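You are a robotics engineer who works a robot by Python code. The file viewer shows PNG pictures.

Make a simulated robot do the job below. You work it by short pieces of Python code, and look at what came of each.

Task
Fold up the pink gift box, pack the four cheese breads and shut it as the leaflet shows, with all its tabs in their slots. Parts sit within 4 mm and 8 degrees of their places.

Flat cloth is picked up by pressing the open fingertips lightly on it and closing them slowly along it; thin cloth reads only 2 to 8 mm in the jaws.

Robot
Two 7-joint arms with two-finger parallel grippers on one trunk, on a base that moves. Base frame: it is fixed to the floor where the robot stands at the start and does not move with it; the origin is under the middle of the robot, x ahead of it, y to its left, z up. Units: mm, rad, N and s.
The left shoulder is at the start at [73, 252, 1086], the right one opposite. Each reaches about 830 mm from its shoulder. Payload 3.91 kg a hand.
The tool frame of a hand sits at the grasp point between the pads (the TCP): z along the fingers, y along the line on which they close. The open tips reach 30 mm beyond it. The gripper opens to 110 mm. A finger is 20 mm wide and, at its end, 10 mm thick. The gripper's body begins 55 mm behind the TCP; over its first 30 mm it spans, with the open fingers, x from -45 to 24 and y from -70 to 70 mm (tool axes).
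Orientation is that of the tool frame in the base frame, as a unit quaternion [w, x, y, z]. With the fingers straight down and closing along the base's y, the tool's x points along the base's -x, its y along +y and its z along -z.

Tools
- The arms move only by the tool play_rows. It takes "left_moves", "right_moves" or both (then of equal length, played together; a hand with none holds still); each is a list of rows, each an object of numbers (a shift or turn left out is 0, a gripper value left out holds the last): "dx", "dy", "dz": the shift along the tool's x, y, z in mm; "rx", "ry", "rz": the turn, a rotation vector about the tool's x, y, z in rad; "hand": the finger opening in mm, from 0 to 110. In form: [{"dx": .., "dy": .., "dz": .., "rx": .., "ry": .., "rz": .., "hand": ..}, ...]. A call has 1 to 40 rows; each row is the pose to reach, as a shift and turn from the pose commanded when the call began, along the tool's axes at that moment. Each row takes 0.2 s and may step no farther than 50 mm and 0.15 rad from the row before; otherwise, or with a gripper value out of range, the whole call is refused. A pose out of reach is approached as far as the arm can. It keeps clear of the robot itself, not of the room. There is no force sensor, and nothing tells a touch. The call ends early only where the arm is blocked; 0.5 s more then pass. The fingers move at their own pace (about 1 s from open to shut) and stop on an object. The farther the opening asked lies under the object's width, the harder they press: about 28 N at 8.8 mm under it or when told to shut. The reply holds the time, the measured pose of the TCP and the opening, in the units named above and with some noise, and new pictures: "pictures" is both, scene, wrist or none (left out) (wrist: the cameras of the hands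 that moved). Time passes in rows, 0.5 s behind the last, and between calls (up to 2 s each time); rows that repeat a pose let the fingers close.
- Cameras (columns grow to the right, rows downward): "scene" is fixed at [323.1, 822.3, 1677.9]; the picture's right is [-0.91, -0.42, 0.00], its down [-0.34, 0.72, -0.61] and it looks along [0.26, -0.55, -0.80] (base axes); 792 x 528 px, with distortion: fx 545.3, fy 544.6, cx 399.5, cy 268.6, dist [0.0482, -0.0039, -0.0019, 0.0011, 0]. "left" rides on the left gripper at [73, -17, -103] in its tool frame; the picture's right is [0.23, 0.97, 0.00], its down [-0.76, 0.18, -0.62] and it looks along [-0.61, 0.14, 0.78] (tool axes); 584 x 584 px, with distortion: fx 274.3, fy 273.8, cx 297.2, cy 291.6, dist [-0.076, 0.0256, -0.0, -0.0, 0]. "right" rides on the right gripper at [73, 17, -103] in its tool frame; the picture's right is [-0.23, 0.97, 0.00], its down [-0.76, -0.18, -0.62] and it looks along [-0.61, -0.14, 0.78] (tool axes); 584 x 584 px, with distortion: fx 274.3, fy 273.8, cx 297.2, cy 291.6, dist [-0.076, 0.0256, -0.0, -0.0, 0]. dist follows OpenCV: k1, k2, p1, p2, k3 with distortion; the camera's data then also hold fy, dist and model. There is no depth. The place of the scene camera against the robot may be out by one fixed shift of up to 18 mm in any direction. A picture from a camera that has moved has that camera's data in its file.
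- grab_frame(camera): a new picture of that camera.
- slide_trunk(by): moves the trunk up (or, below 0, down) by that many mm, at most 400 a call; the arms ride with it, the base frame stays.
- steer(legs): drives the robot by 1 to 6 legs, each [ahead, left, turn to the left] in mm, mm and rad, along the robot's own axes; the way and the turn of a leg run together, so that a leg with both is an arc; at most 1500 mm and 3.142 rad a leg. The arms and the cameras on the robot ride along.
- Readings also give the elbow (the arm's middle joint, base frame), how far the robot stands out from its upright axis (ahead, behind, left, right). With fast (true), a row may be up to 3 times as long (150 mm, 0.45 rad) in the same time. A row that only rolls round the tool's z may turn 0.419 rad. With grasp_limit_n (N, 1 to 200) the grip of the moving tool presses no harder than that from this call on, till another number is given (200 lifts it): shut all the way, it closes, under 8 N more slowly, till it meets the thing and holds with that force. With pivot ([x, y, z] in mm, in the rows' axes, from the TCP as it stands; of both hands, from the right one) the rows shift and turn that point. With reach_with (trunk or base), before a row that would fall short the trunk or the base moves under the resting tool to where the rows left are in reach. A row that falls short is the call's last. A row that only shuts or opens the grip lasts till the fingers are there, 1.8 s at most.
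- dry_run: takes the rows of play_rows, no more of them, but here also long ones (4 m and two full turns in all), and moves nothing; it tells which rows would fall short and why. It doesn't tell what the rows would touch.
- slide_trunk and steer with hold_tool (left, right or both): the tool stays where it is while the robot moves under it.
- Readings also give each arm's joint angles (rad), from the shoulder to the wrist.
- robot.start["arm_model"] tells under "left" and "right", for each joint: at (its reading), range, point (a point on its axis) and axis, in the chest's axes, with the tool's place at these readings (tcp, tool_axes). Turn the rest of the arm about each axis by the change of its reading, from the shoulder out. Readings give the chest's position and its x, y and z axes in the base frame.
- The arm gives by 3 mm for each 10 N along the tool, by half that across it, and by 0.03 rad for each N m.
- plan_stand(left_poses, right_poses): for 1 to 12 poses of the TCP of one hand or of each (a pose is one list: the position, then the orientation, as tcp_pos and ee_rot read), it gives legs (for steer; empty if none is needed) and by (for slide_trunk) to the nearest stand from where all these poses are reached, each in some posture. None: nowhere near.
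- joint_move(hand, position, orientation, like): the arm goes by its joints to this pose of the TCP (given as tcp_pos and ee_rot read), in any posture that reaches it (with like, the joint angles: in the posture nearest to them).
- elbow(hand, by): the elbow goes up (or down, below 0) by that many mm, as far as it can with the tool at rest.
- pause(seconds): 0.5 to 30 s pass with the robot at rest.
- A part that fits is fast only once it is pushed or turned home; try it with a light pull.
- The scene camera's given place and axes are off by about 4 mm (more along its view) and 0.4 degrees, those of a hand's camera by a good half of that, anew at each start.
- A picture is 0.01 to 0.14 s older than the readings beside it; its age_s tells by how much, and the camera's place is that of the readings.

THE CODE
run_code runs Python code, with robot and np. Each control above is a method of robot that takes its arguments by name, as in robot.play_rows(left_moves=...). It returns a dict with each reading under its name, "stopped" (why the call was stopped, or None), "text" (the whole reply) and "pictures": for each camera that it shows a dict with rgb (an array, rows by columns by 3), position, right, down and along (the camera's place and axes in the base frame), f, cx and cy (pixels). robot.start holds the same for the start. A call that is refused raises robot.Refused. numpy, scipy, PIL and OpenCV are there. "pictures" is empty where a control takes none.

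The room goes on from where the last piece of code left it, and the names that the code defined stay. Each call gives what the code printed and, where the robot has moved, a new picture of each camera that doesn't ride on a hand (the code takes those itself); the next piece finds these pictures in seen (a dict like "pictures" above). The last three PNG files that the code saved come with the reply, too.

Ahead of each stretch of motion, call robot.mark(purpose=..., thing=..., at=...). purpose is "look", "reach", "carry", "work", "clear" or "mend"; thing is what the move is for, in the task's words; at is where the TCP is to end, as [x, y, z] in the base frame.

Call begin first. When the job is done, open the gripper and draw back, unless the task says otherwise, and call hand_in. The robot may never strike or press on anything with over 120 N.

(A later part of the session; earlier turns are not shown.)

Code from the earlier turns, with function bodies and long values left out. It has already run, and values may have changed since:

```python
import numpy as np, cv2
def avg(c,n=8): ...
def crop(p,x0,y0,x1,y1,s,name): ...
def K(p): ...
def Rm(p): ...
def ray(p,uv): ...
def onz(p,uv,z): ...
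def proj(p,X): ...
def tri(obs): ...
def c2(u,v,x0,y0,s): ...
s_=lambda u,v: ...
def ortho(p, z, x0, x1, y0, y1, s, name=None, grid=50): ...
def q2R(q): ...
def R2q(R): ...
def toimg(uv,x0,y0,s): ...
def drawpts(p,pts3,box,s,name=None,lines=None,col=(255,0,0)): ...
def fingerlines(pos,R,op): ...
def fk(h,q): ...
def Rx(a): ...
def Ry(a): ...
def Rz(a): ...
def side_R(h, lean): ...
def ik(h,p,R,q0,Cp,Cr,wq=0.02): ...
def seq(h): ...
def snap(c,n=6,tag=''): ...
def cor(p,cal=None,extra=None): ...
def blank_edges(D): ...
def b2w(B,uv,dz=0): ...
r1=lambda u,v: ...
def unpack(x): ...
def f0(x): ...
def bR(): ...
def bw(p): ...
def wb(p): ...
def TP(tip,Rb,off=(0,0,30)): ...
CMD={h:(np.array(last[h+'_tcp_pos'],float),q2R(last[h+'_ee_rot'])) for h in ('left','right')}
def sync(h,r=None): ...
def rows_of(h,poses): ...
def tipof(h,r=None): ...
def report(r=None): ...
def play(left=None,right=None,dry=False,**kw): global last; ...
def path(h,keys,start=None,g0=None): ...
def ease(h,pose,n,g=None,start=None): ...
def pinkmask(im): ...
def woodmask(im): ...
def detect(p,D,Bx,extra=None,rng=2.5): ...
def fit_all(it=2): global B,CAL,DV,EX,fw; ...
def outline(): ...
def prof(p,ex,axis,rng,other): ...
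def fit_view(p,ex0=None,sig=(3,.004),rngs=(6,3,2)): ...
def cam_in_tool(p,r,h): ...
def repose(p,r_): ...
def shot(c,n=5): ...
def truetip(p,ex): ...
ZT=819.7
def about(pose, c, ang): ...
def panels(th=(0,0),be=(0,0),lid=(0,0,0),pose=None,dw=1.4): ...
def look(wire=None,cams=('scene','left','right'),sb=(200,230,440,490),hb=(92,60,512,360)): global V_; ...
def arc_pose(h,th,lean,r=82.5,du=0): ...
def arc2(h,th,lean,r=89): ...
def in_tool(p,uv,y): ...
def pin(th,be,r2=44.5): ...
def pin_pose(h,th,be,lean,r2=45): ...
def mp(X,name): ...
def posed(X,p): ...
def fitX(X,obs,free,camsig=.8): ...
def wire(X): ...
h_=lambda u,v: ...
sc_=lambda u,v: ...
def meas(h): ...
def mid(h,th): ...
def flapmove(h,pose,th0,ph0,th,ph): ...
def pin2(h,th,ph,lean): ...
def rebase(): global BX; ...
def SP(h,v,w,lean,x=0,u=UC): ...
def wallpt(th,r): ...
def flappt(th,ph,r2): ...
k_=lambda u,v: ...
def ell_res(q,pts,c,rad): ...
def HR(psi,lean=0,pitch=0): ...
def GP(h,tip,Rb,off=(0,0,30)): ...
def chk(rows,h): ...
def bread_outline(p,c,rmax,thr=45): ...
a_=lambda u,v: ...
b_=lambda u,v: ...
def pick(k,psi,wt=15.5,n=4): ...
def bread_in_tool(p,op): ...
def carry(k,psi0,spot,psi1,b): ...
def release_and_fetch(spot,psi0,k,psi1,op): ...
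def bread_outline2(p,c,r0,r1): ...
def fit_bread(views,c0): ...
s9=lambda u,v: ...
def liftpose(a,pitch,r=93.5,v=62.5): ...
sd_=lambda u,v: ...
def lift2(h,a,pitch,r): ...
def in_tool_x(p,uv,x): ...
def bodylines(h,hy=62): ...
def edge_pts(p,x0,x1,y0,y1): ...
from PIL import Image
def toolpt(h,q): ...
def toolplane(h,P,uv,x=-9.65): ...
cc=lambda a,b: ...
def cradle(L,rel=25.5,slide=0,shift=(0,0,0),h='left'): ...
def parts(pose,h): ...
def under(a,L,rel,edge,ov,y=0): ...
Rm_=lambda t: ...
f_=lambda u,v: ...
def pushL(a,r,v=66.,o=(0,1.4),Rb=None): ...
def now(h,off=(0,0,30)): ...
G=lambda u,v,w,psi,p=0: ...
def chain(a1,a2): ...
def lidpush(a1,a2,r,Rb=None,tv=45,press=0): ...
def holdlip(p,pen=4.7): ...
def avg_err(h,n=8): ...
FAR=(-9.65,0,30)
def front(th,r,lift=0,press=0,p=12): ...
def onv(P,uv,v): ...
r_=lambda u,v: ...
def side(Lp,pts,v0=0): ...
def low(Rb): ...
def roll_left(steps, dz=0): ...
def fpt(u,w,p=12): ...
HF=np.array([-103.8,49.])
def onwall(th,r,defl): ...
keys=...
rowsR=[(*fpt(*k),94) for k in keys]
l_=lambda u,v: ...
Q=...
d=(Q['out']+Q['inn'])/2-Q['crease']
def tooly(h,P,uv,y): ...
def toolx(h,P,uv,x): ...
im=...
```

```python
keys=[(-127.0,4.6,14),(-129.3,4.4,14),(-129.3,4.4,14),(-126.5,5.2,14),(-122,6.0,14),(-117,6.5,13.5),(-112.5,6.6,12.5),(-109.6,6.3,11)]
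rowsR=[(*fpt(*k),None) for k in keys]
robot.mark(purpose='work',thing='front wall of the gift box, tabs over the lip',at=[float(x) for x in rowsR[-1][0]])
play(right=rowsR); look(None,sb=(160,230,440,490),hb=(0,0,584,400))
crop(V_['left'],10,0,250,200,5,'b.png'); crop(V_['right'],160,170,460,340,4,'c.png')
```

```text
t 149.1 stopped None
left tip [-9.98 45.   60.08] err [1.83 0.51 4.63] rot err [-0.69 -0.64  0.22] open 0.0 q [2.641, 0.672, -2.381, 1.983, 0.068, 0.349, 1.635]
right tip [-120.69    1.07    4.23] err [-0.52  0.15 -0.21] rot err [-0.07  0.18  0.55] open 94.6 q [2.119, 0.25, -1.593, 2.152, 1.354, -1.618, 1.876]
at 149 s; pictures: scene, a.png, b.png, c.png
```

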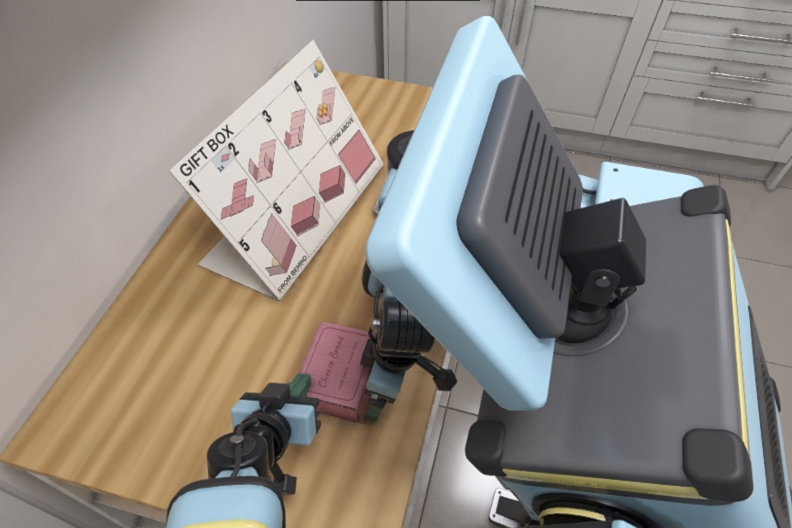

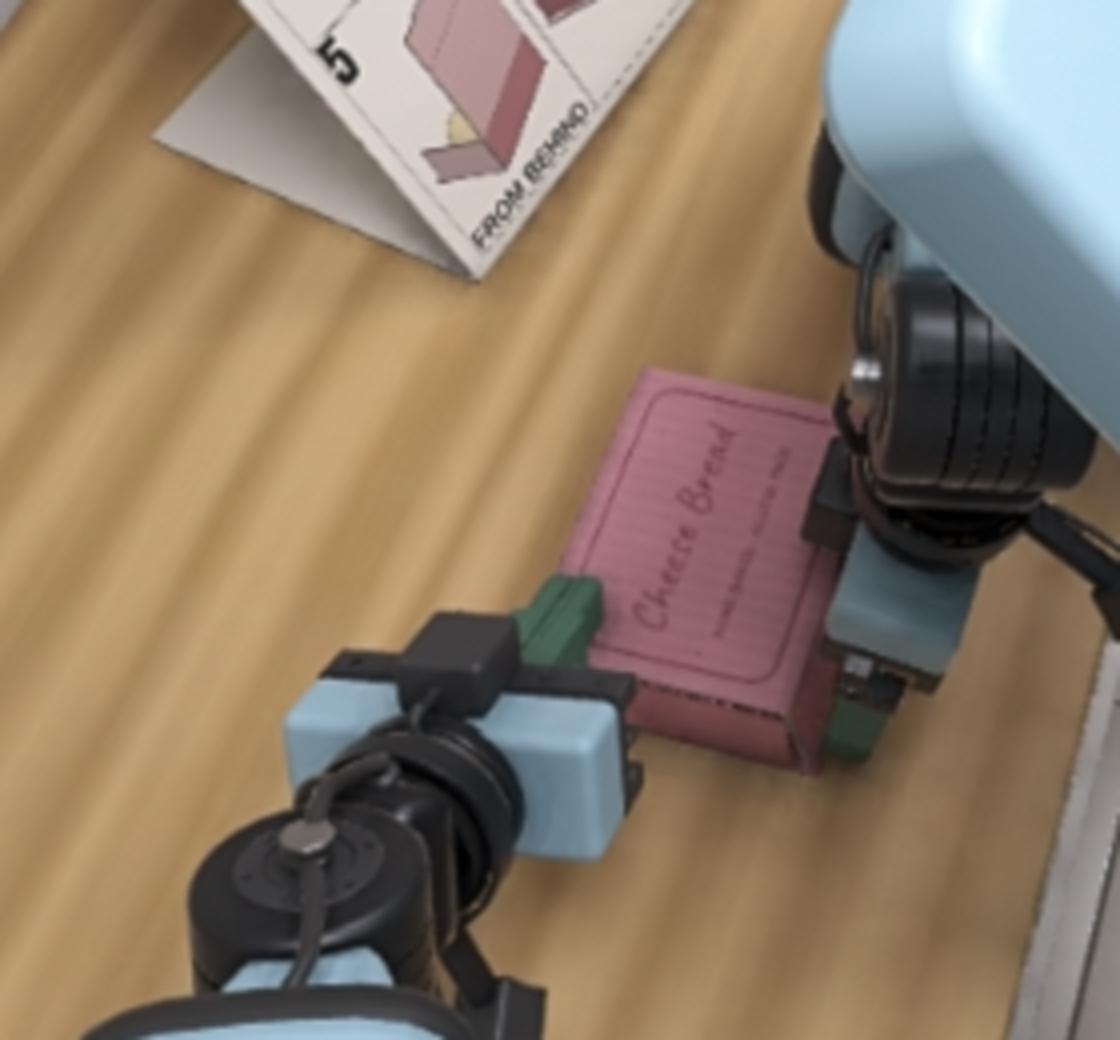

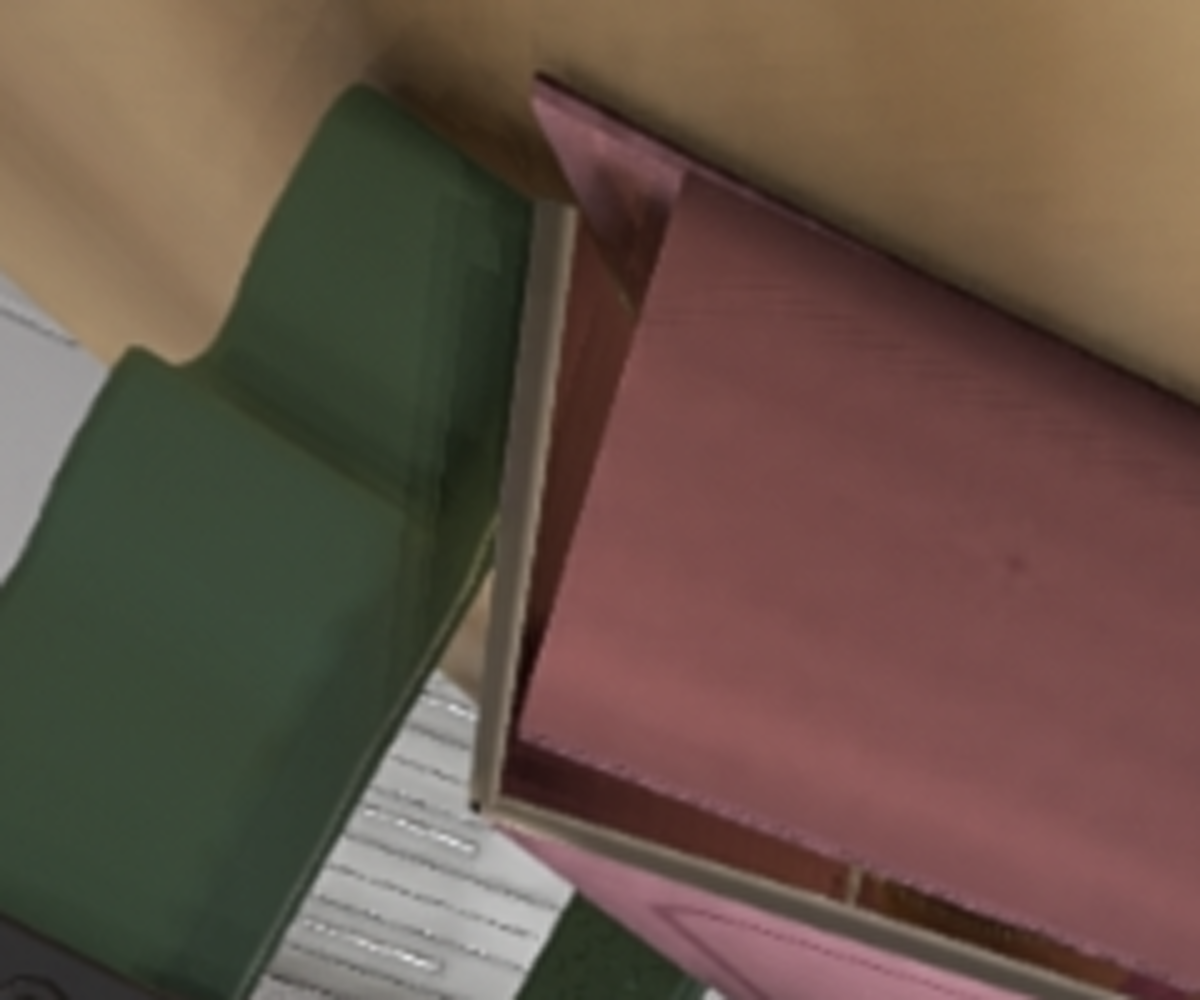

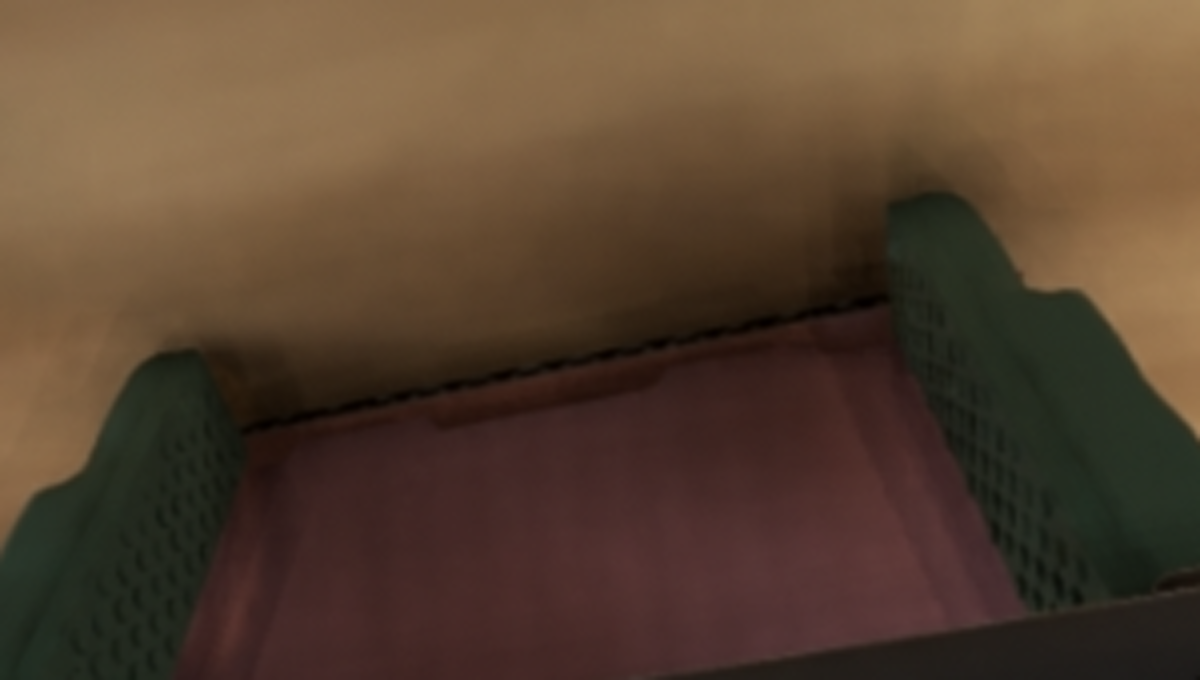

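```python
Q=side(V_['left'],dict(lip=((531,92),69),wallfoot=((683,172),69),walltop=((519,736),69),crease=((484,802),67.9),out=((536,200),67.9),inn=((576,207),67.9)))
o=Q['wallfoot']-[-104.6,0,2.7]
for k,q in Q.items(): print(k,np.round((q-o)[[0,2]],1),end=' | ')
d=(Q['out']+Q['inn'])/2-Q['crease']; print('theta',np.degrees(np.arctan2(-d[2],-d[0])),np.linalg.norm(d))
for uv in [(892,341),(828,352),(650,387),(438,428),(245,470)]: print(np.round(toolx('right',V_['right'],r_(*uv),-9.65),1))
print('lip edge',[np.round(wb(onz(cor(V_['right']),r_(*uv),ZT+2.0)),1) for uv in [(885,301),(250,432)]],'far edge',wb(toolpt('right',FAR)))
crop(V_['left'],60,0,400,260,4,'a.png')
im=drawpts(cor(V_['right']),[],(200,220,400,310),6,None); Image.fromarray(np.clip(255*(im/255.)**.6*1.25,0,255).astype(np.uint8)).save('b.png')
```

```text
lip [-112.1    3. ] | wallfoot [-101.4    2.9] | walltop [-100.5   48.6] | crease [-102.    54.2] | out [-110.5    9.4] | inn [-107.9    8.5] | 
lip [-115.3    2.8] | wallfoot [-104.6    2.7] | walltop [-103.7   48.4] | crease [-105.2   54. ] | out [-113.7    9.2] | inn [-111.1    8.3] | theta 80.89607365574345 45.86924633071575
[-9.7 46.9 28.1]
[-9.7 38.1 28.4]
[-9.7 13.1 28. ]
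[ -9.7 -18.   27.9]
[ -9.7 -47.8  26.6]
lip edge [array([-114.2,   48.5,    2. ]), array([-111.8,  -46.7,    2. ])] far edge [-111.21    1.17    6.05]
at 149 s; pictures: a.png, b.png
```

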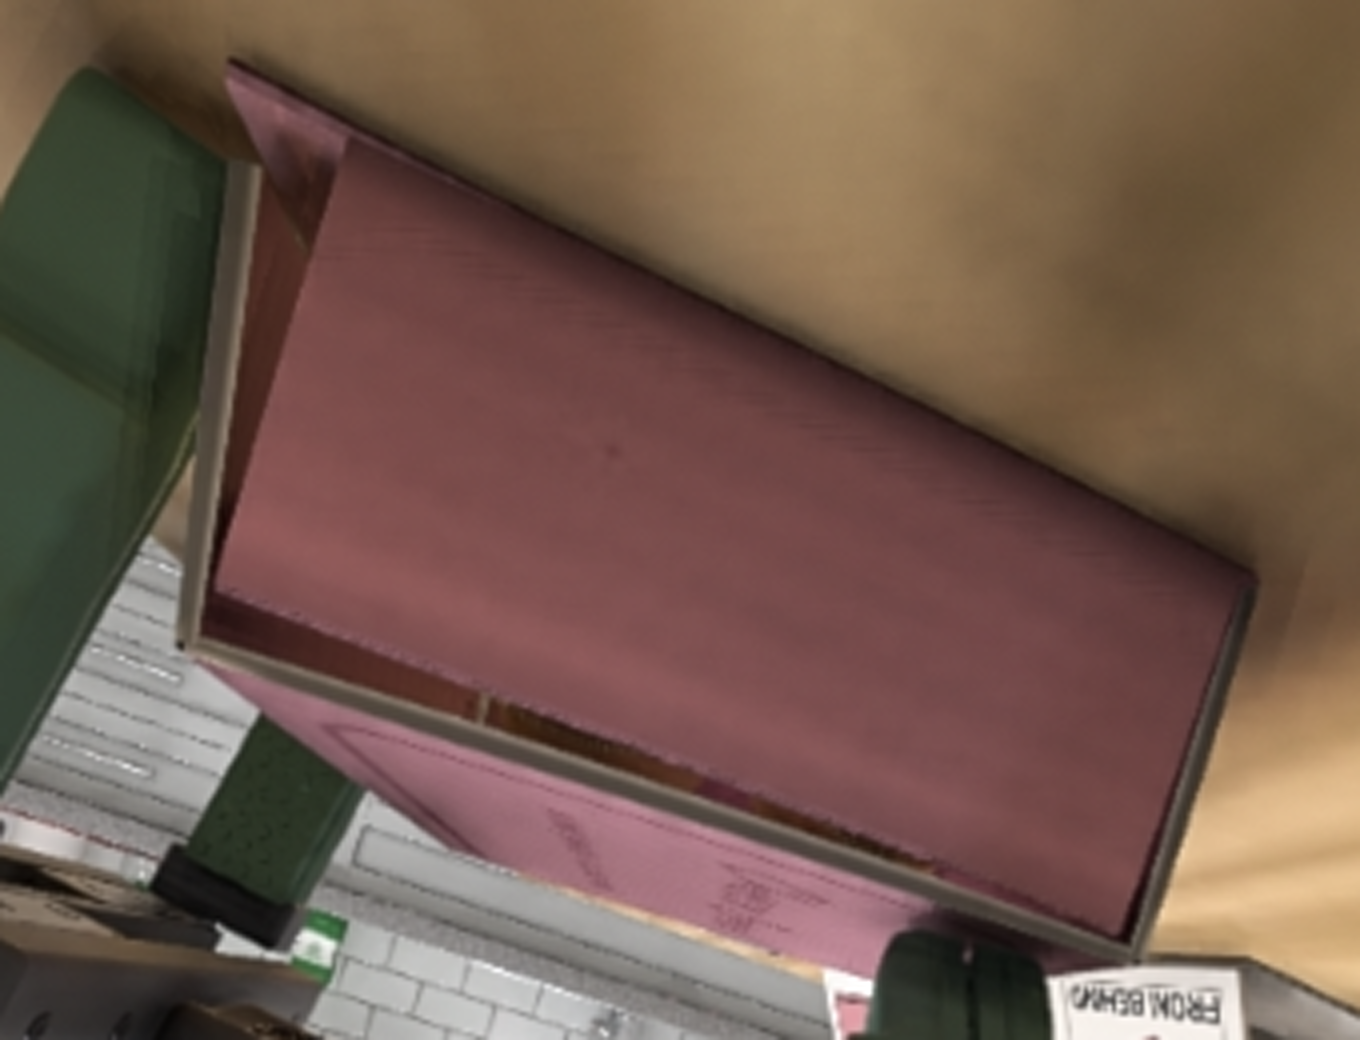

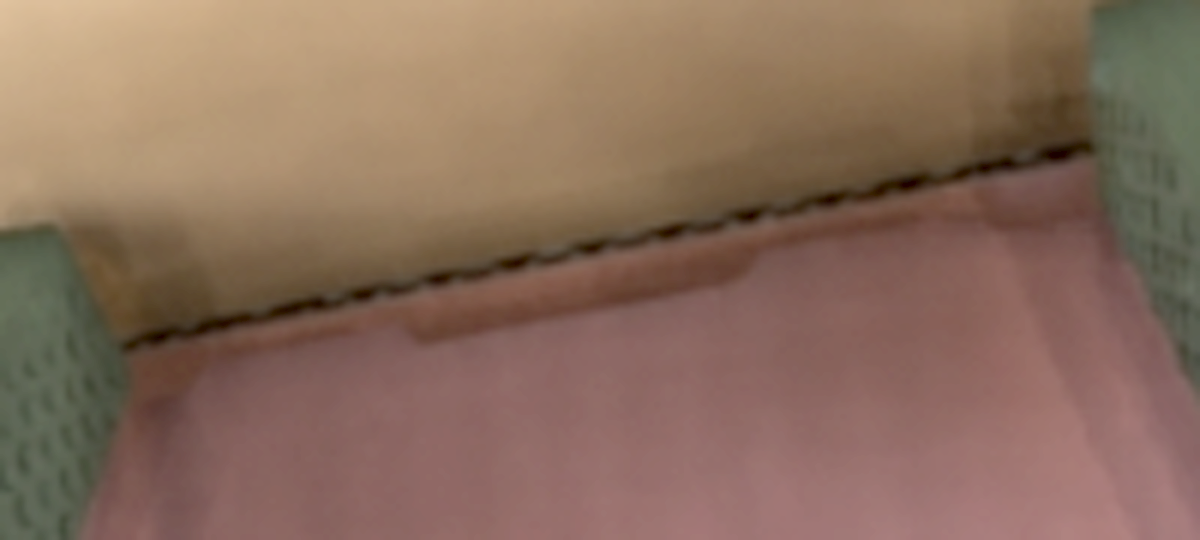

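```python
import io,contextlib
with contextlib.redirect_stdout(io.StringIO()):
    rl=[roll_left([(a,z)])[0] for a,z in [(-24,-.6),(-20,-.6),(-13,-.6),(-6,-.7),(0,-.8),(2,-.9)]]
print('start matches',np.round(rl[0][0]-CMD['left'][0],2))
rowsL=[(p+bR()@np.array([du,0,0]),R,None) for (p,R,_),du in zip(rl,(-1,-1.8,-2.2,-2.2,-2.2,-2.2))]
keys=[(-108.8,5.8,9.5),(-107.8,5.0,8),(-107.2,4.4,6.5),(-106.9,4.1,6),(-106.6,4.0,6),(-106.0,4.0,6),(-105.3,4.0,6),(-104.6,4.0,6),(-104.0,4.0,6)]
rowsR=[(*fpt(*k),None) for k in keys]; print(chk(rowsL,'left'),chk(rowsR,'right'))
robot.mark(purpose='work',thing='front tabs of the gift box into their slots',at=[float(x) for x in rowsR[-1][0]])
play(left=rowsL,right=rowsR); look(None,sb=(160,230,440,490),hb=(0,0,584,400))
crop(V_['left'],40,100,360,260,4,'b.png')
im=drawpts(cor(V_['right']),[],(200,220,400,310),6,None); Image.fromarray(np.clip(255*(im/255.)**.6*1.25,0,255).astype(np.uint8)).save('c.png')
```

```text
start matches [0. 0. 0.]
(6, array([1.67, 0.12])) (9, array([1.79, 0.03]))
t 151.3 stopped None
left tip [-19.01  43.54  61.08] err [-0.3  -0.43  5.51] rot err [-0.7  -0.6   0.22] open 0.0 q [2.597, 0.717, -2.313, 2.011, -0.131, 0.332, 1.358]
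right tip [-118.91    0.52    2.65] err [-4.12 -0.43 -0.33] rot err [-0.02  0.36  0.99] open 94.8 q [2.098, 0.264, -1.567, 2.086, 1.435, -1.607, 1.792]
at 151 s; pictures: scene, a.png, b.png, c.png
```

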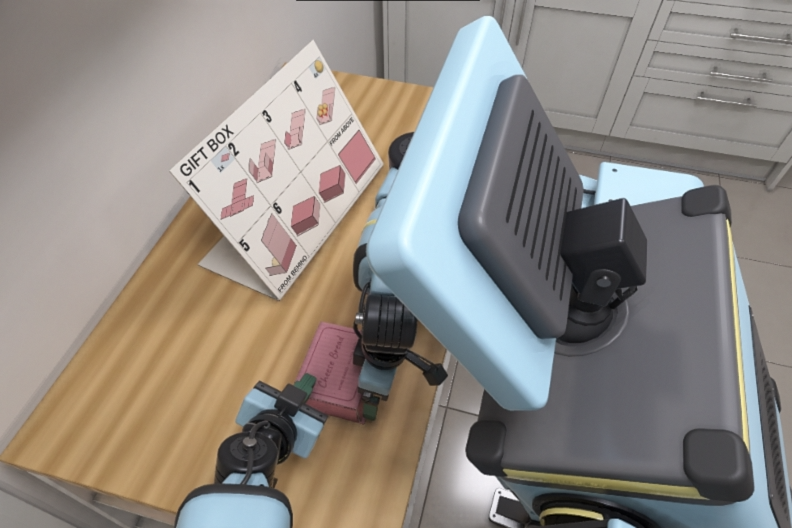

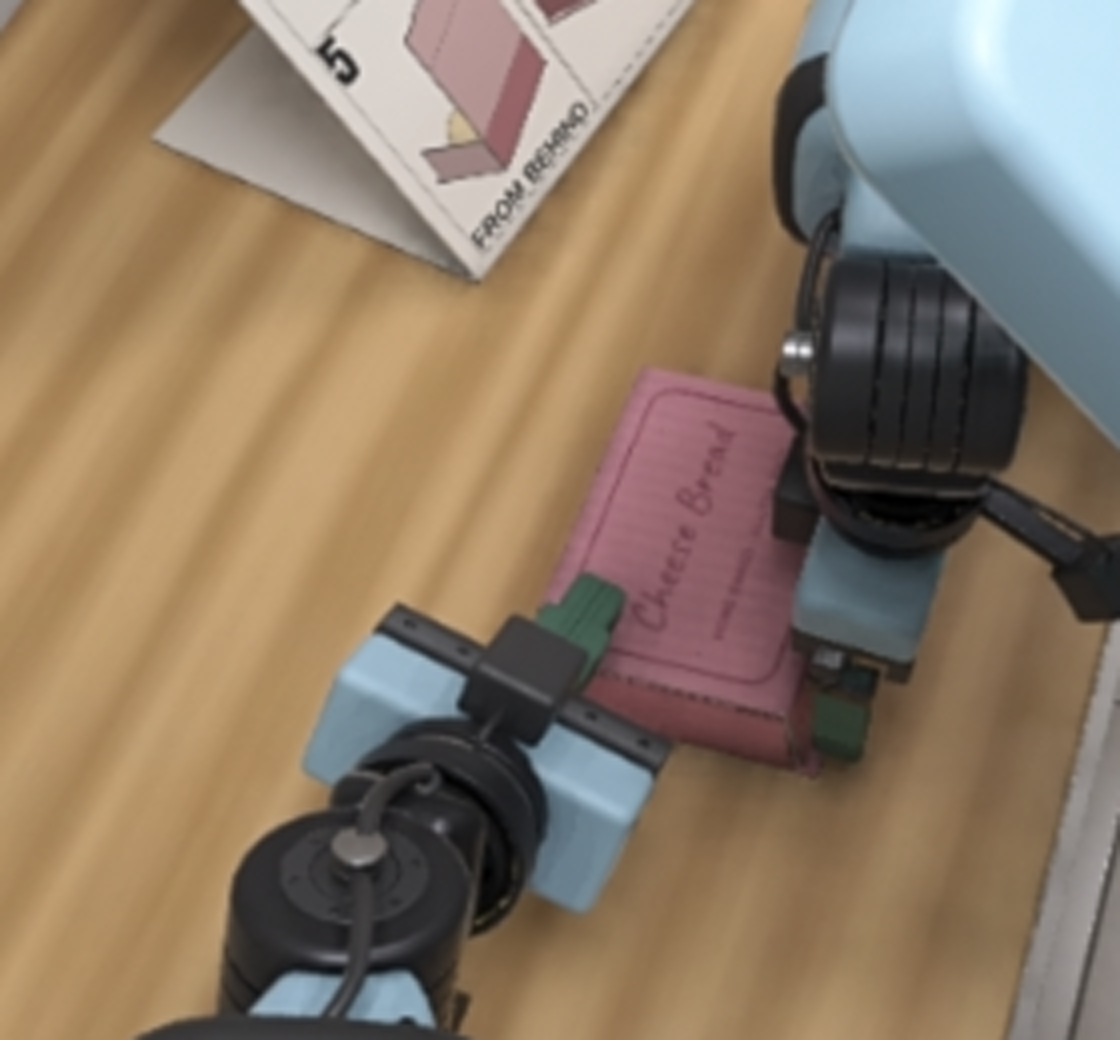

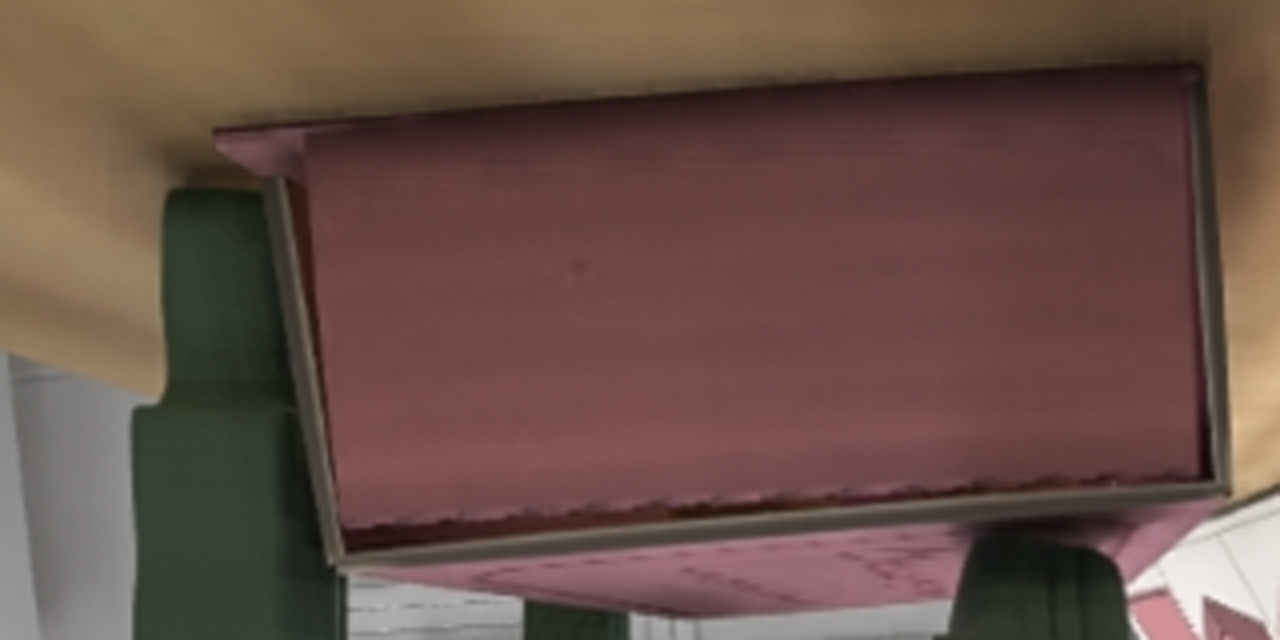

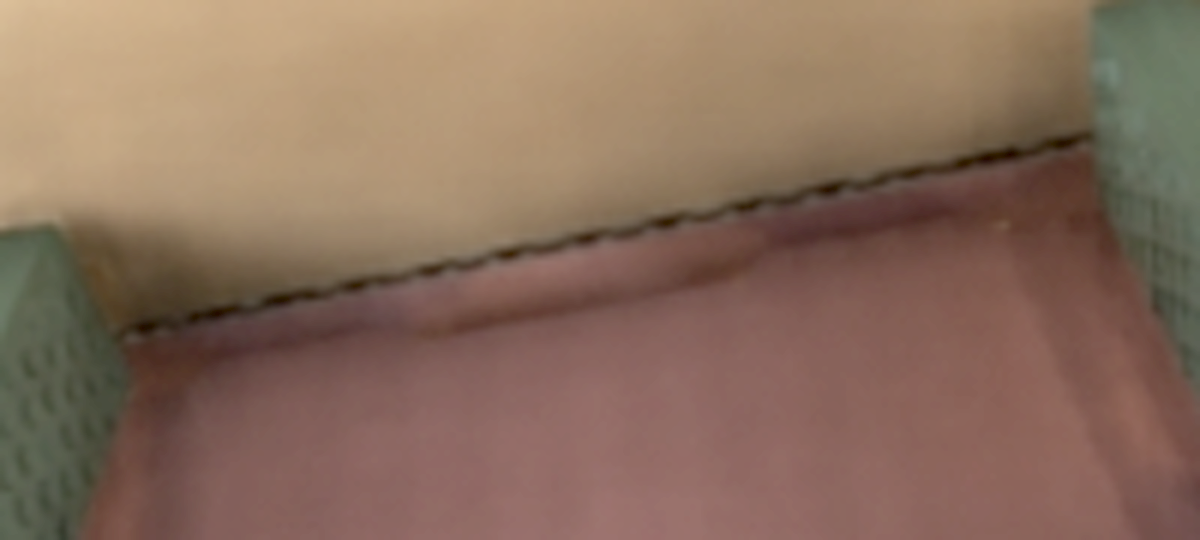

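```python
l_=lambda u,v:c2(u,v,40,100,4)
Q=side(V_['left'],dict(lip=((214,137),69),wallfoot=((304,135),69),walltop=((342,528),69),crease=((336,562),67.9),out=((262,178),67.9),inn=((284,177),67.9),root=((1199,70),67.9),hinge=((1221,488),67.9),wallrear=((1201,474),69)))
o=Q['wallfoot']-[-104.6,0,2.7]
for k,q in Q.items(): print(k,np.round((q-o)[[0,2]],1),end=' | ')
d=(Q['out']+Q['inn'])/2-Q['crease']; print('theta',np.degrees(np.arctan2(-d[2],-d[0])),np.linalg.norm(d))
s_=lambda u,v:c2(u,v,200,220,6)
for uv in [(1100,214),(1005,228),(735,277),(425,340),(130,395)]: print(np.round(toolx('right',V_['right'],s_(*uv),-9.65),1))
print('lip edge',[np.round(wb(onz(cor(V_['right']),s_(*uv),ZT+2.0)),1) for uv in [(1090,138),(125,335)]],'far edge',wb(toolpt('right',FAR)))
Lp=shot('left',10); im=drawpts(cor(Lp),[],(70,115,150,255),8,None); Image.fromarray(np.clip(255*(im/255.)**.7*1.25,0,255).astype(np.uint8)).save('a.png')
```

```text
lip [-111.9    3.2] | wallfoot [-101.2    3.8] | walltop [-100.4   49.4] | crease [-102.2   53.2] | out [-107.3    7.8] | inn [-104.6    7.8] | root [3.3 1.7] | hinge [ 3.6 50.5] | wallrear [ 1.1 48.9] | 
lip [-115.3    2.2] | wallfoot [-104.6    2.7] | walltop [-103.9   48.4] | crease [-105.6   52.1] | out [-110.7    6.7] | inn [-108.1    6.8] | root [-0.1  0.7] | hinge [ 0.2 49.4] | wallrear [-2.3 47.9] | theta 85.26710359182982 45.55194849253041
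[-9.7 47.  27.7]
[-9.7 38.4 28.3]
[-9.7 13.1 28.7]
[ -9.7 -17.2  28. ]
[ -9.7 -48.   28.3]
lip edge [array([-116.2,   47.7,    2. ]), array([-113.7,  -46.3,    2. ])] far edge [-109.31    0.68    3.59]
at 151 s; pictures: a.png
```

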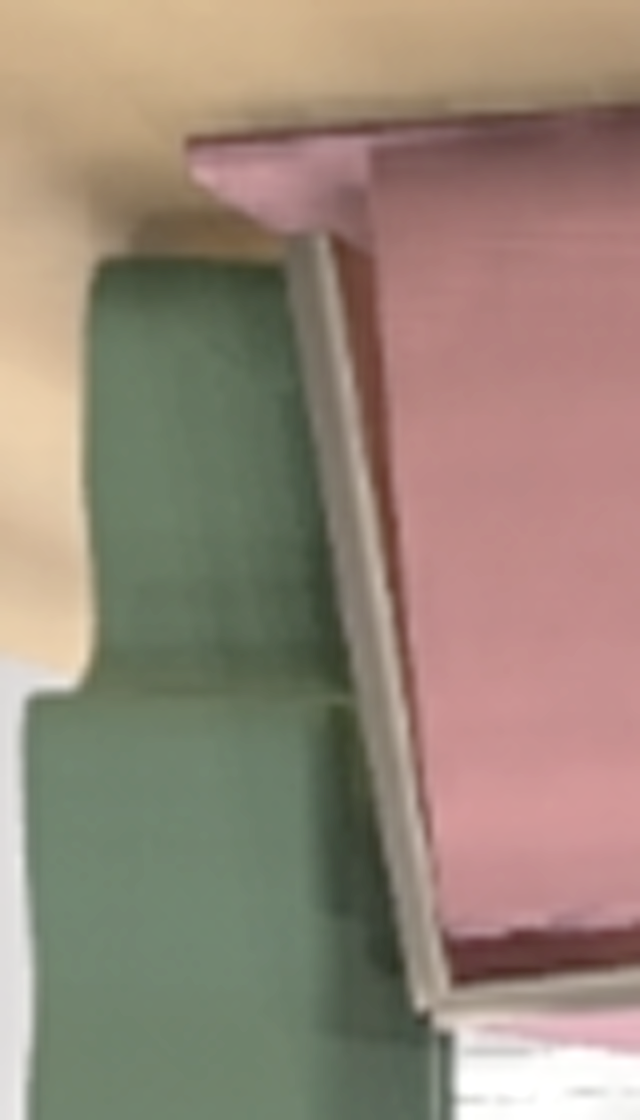

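```python
keys=[(-103.8,4.7,6),(-103.3,5.2,6),(-102.8,5.2,6),(-102.4,4.9,6),(-102.3,4.4,6)]
rowsR=[(*fpt(*k),None) for k in keys]
robot.mark(purpose='work',thing='front tabs of the gift box into their slots',at=[float(x) for x in rowsR[-1][0]])
play(right=rowsR); look(None,sb=(160,230,440,490),hb=(0,0,584,400))
crop(V_['left'],40,100,360,260,4,'b.png')
im=drawpts(cor(V_['right']),[],(200,220,400,310),6,None); Image.fromarray(np.clip(255*(im/255.)**.6*1.25,0,255).astype(np.uint8)).save('c.png')
```

```text
t 152.5 stopped None
left tip [-19.1   43.42  61.14] err [-0.41 -0.52  5.51] rot err [-0.84 -0.5   0.35] open 0.0 q [2.597, 0.717, -2.313, 2.011, -0.131, 0.333, 1.358]
right tip [-114.32   -0.35    3.15] err [-1.29 -1.22 -0.23] rot err [-0.12  0.26  0.64] open 94.3 q [2.1, 0.262, -1.566, 2.077, 1.435, -1.609, 1.787]
at 153 s; pictures: scene, a.png, b.png, c.png
```

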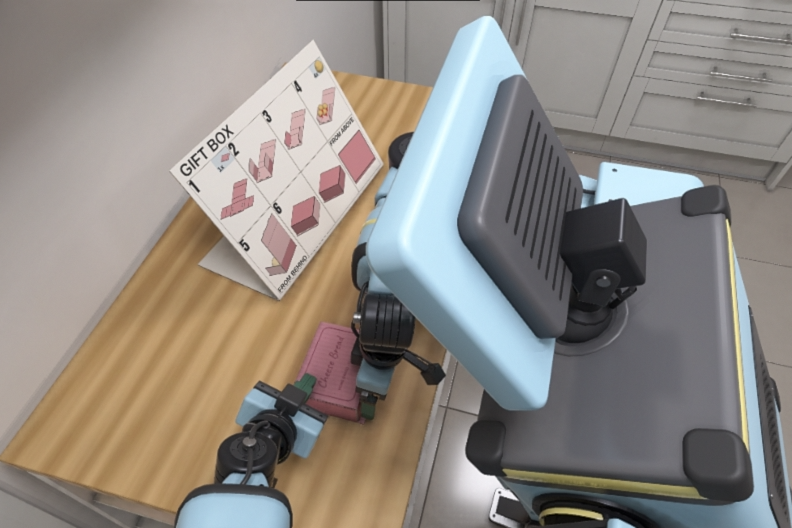

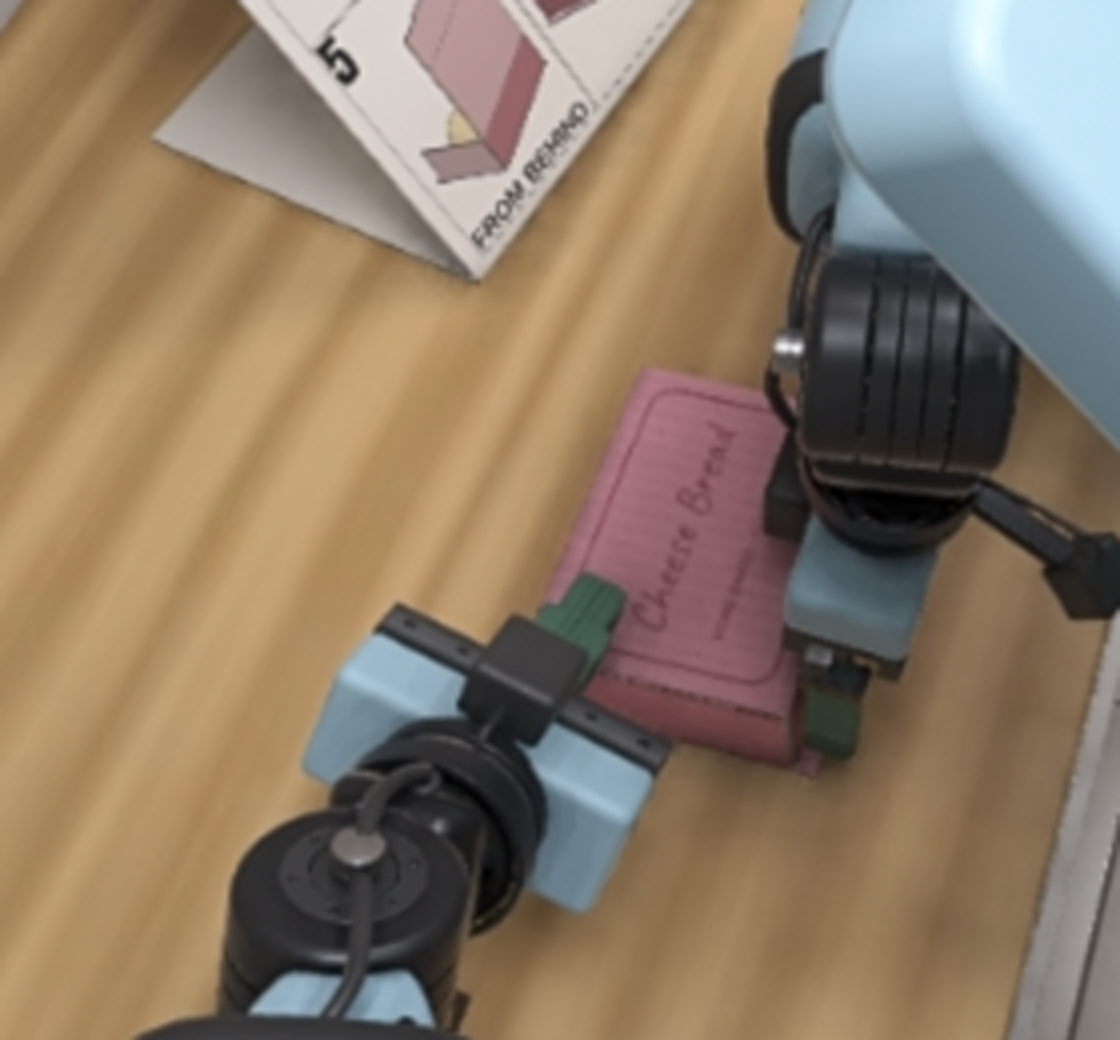

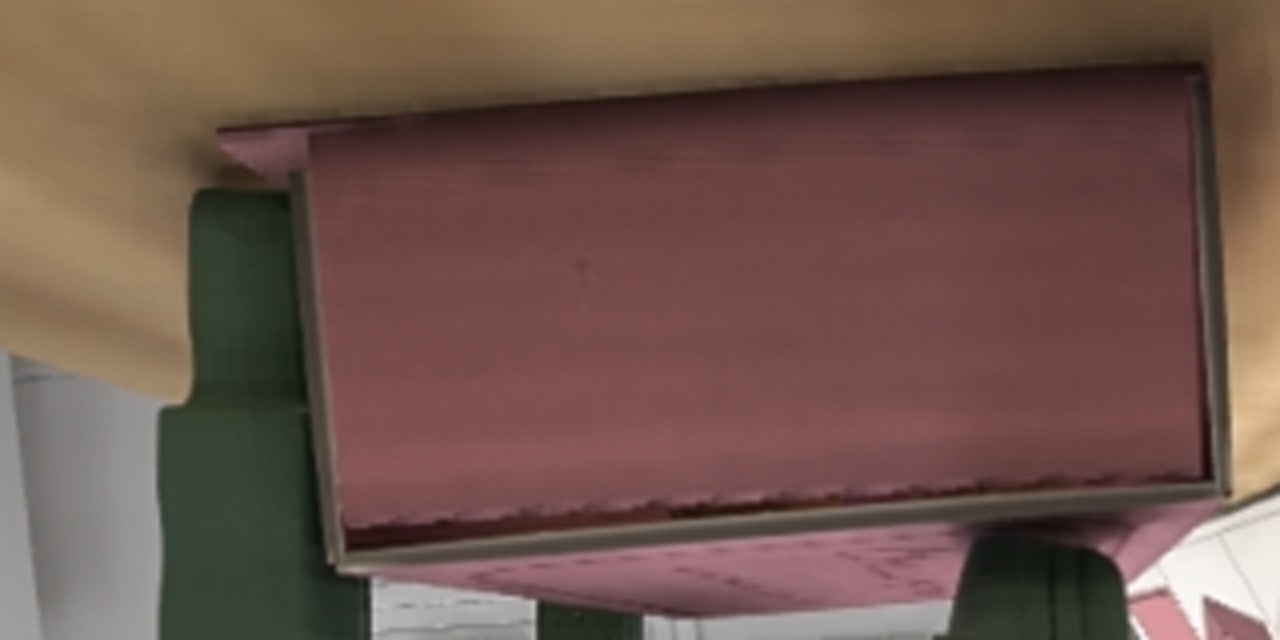

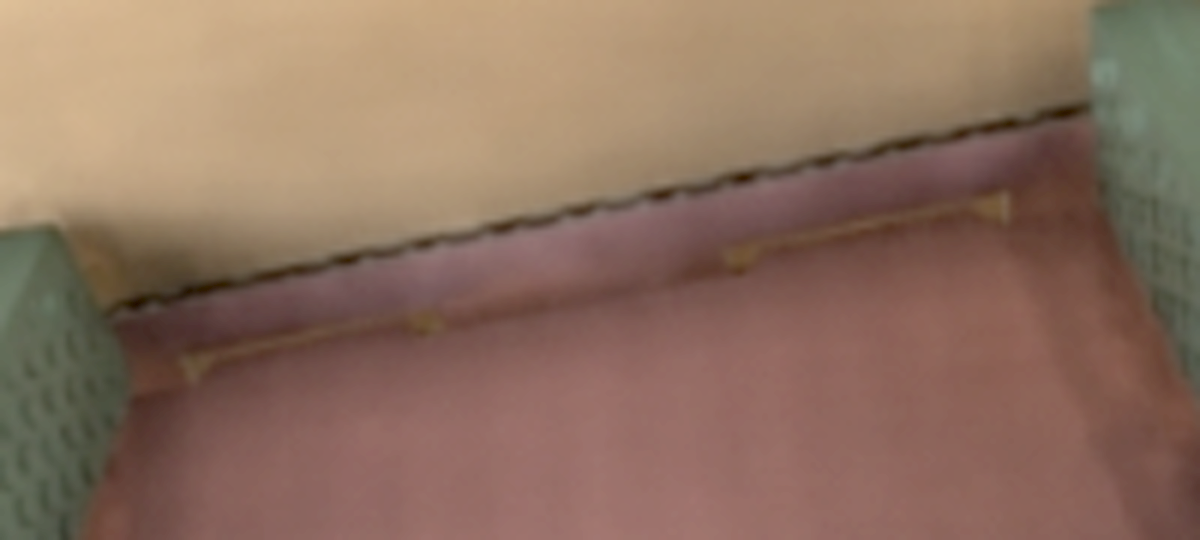

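```python
keys=[(-103.2,4.3,6),(-104.0,4.2,6),(-104.7,4.1,6),(-105.2,4.1,6)]
rowsR=[(*fpt(*k),None) for k in keys]
rowsL=[(CMD['left'][0]+[0,0,-z],CMD['left'][1],None) for z in (.4,.8,1.2,1.3)]
robot.mark(purpose='work',thing='front tabs of the gift box into their slots',at=[float(x) for x in rowsR[-1][0]])
play(left=rowsL,right=rowsR); look(None,sb=(160,230,440,490),hb=(0,0,584,400))
crop(V_['left'],40,100,360,260,4,'b.png')
im=drawpts(cor(V_['right']),[],(200,220,400,310),6,None); Image.fromarray(np.clip(255*(im/255.)**.6*1.25,0,255).astype(np.uint8)).save('c.png')
```

```text
t 154.1 stopped None
left tip [-18.29  44.89  61.41] err [0.62 0.95 7.11] rot err [-0.77 -0.37 -0.09] open 0.0 q [2.595, 0.717, -2.313, 2.009, -0.131, 0.337, 1.358]
right tip [-115.96   -0.95    4.27] err [-0.21 -1.85  1.17] rot err [-0.01 -0.09  0.18] open 94.4 q [2.098, 0.264, -1.566, 2.086, 1.426, -1.611, 1.803]
at 154 s; pictures: scene, a.png, b.png, c.png
```

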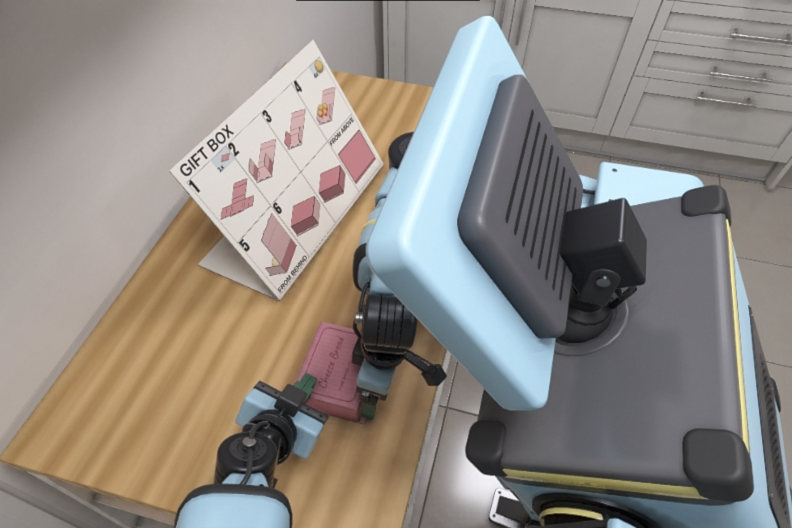

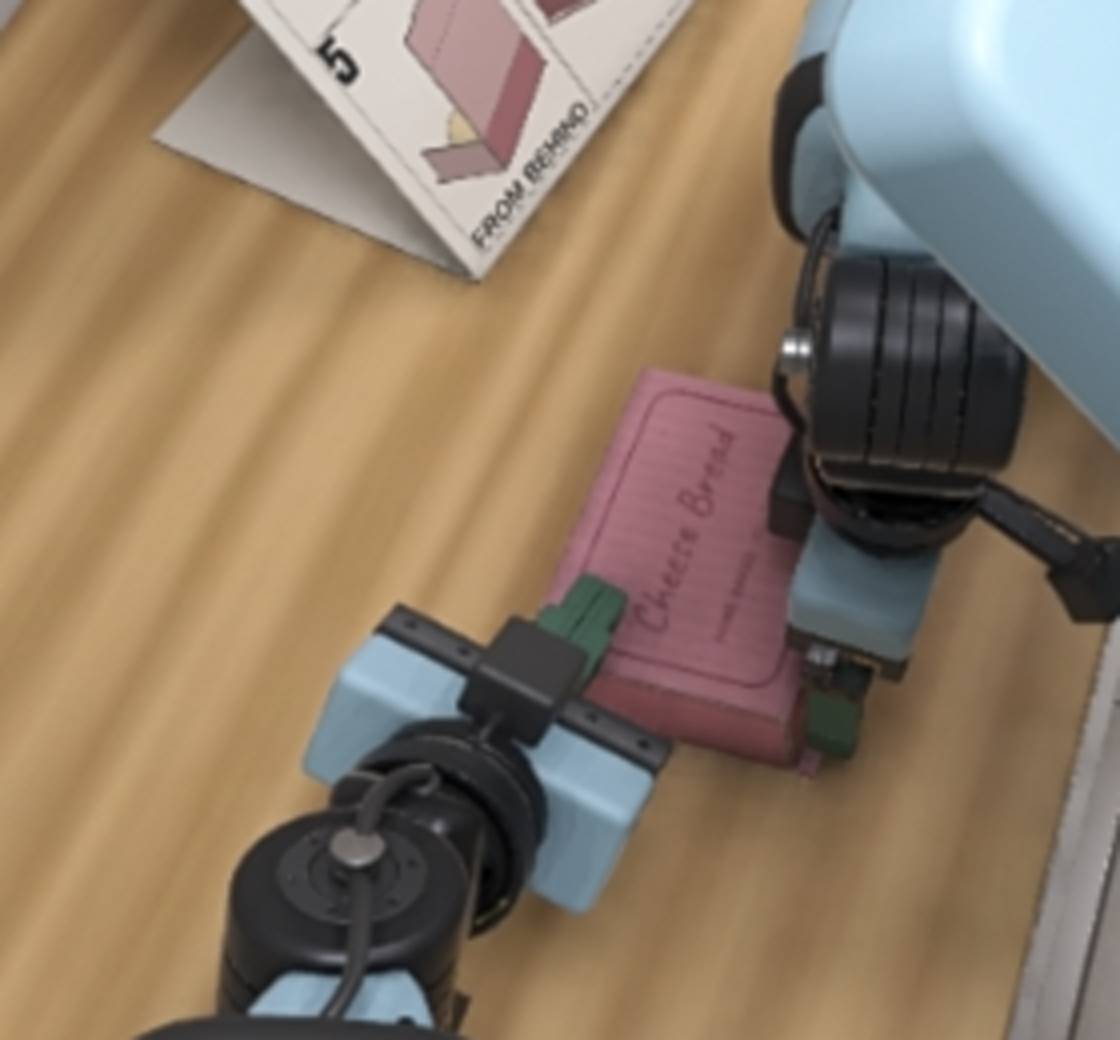

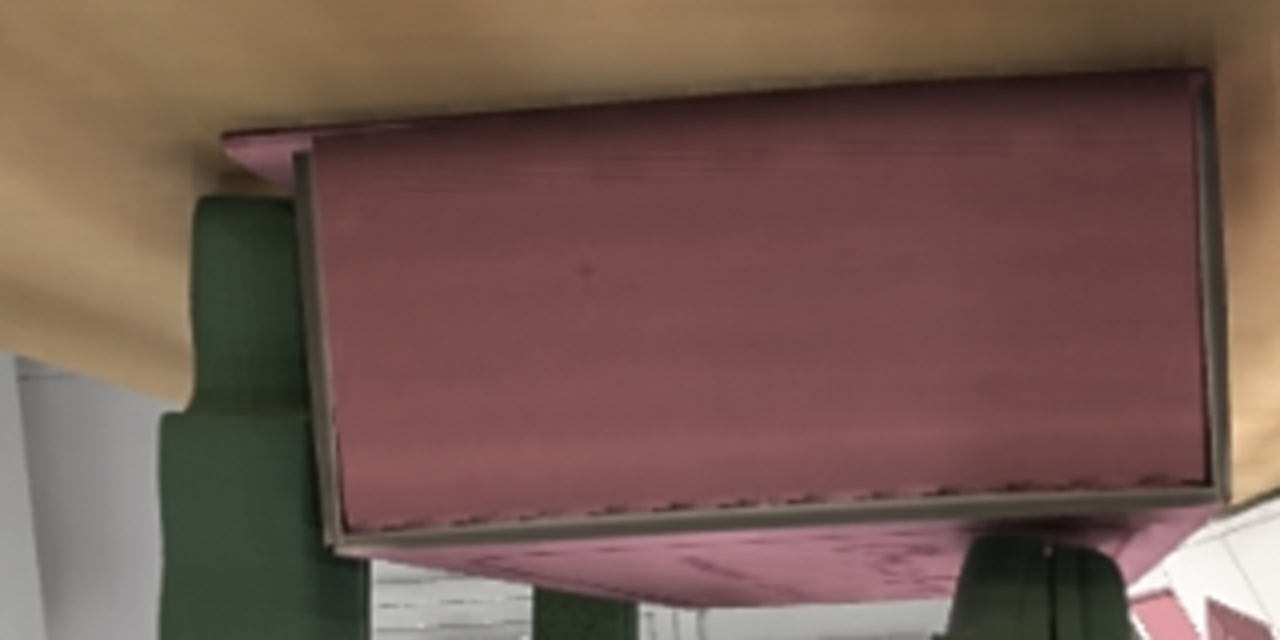

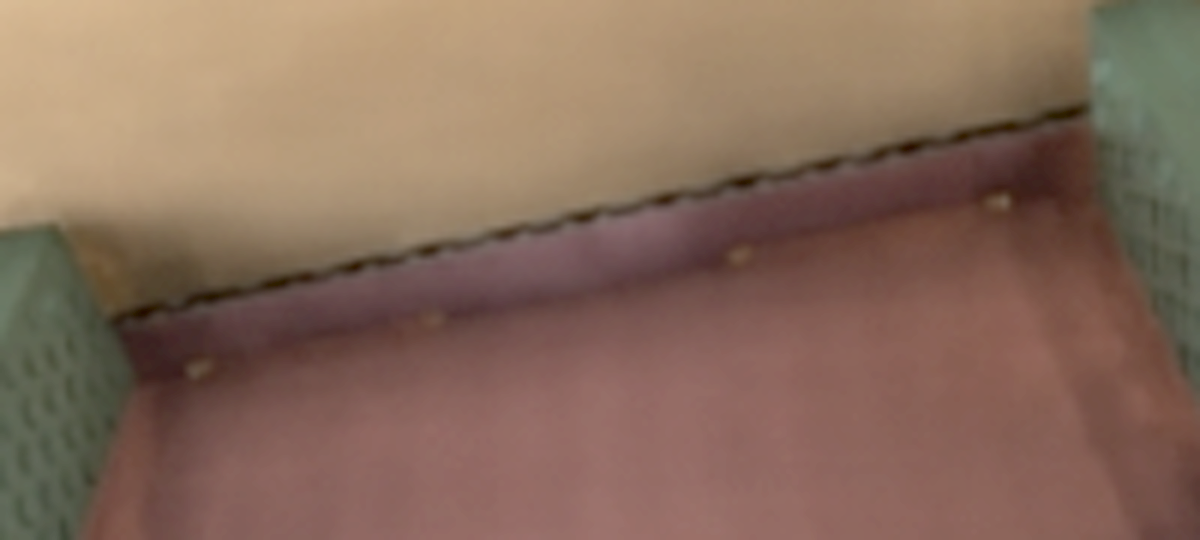

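```python
rowsR=[(*fpt(*k),None) for k in [(-107,4.4,6),(-112,5.5,6.5),(-121,9,7.5),(-130,14,9),(-135,18,10)]]
robot.mark(purpose='clear',thing='front wall of the gift box',at=[float(x) for x in rowsR[-1][0]])
play(right=rowsR); look(None,sb=(160,230,440,490),hb=(0,0,584,400))
crop(V_['left'],40,100,360,260,4,'b.png')
im=drawpts(cor(V_['right']),[],(170,220,430,350),5,None); Image.fromarray(np.clip(255*(im/255.)**.6*1.25,0,255).astype(np.uint8)).save('c.png')
```

```text
t 155.4 stopped None
left tip [-18.29  44.89  61.31] err [0.62 0.95 7.01] rot err [-0.77 -0.37 -0.09] open 0.0 q [2.592, 0.717, -2.313, 2.009, -0.131, 0.337, 1.356]
right tip [-145.79   -0.07   16.17] err [-0.35 -0.93 -0.17] rot err [-0.08 -0.12  0.09] open 94.3 q [2.136, 0.23, -1.567, 2.211, 1.405, -1.644, 1.962]
at 155 s; pictures: scene, a.png, b.png, c.png
```

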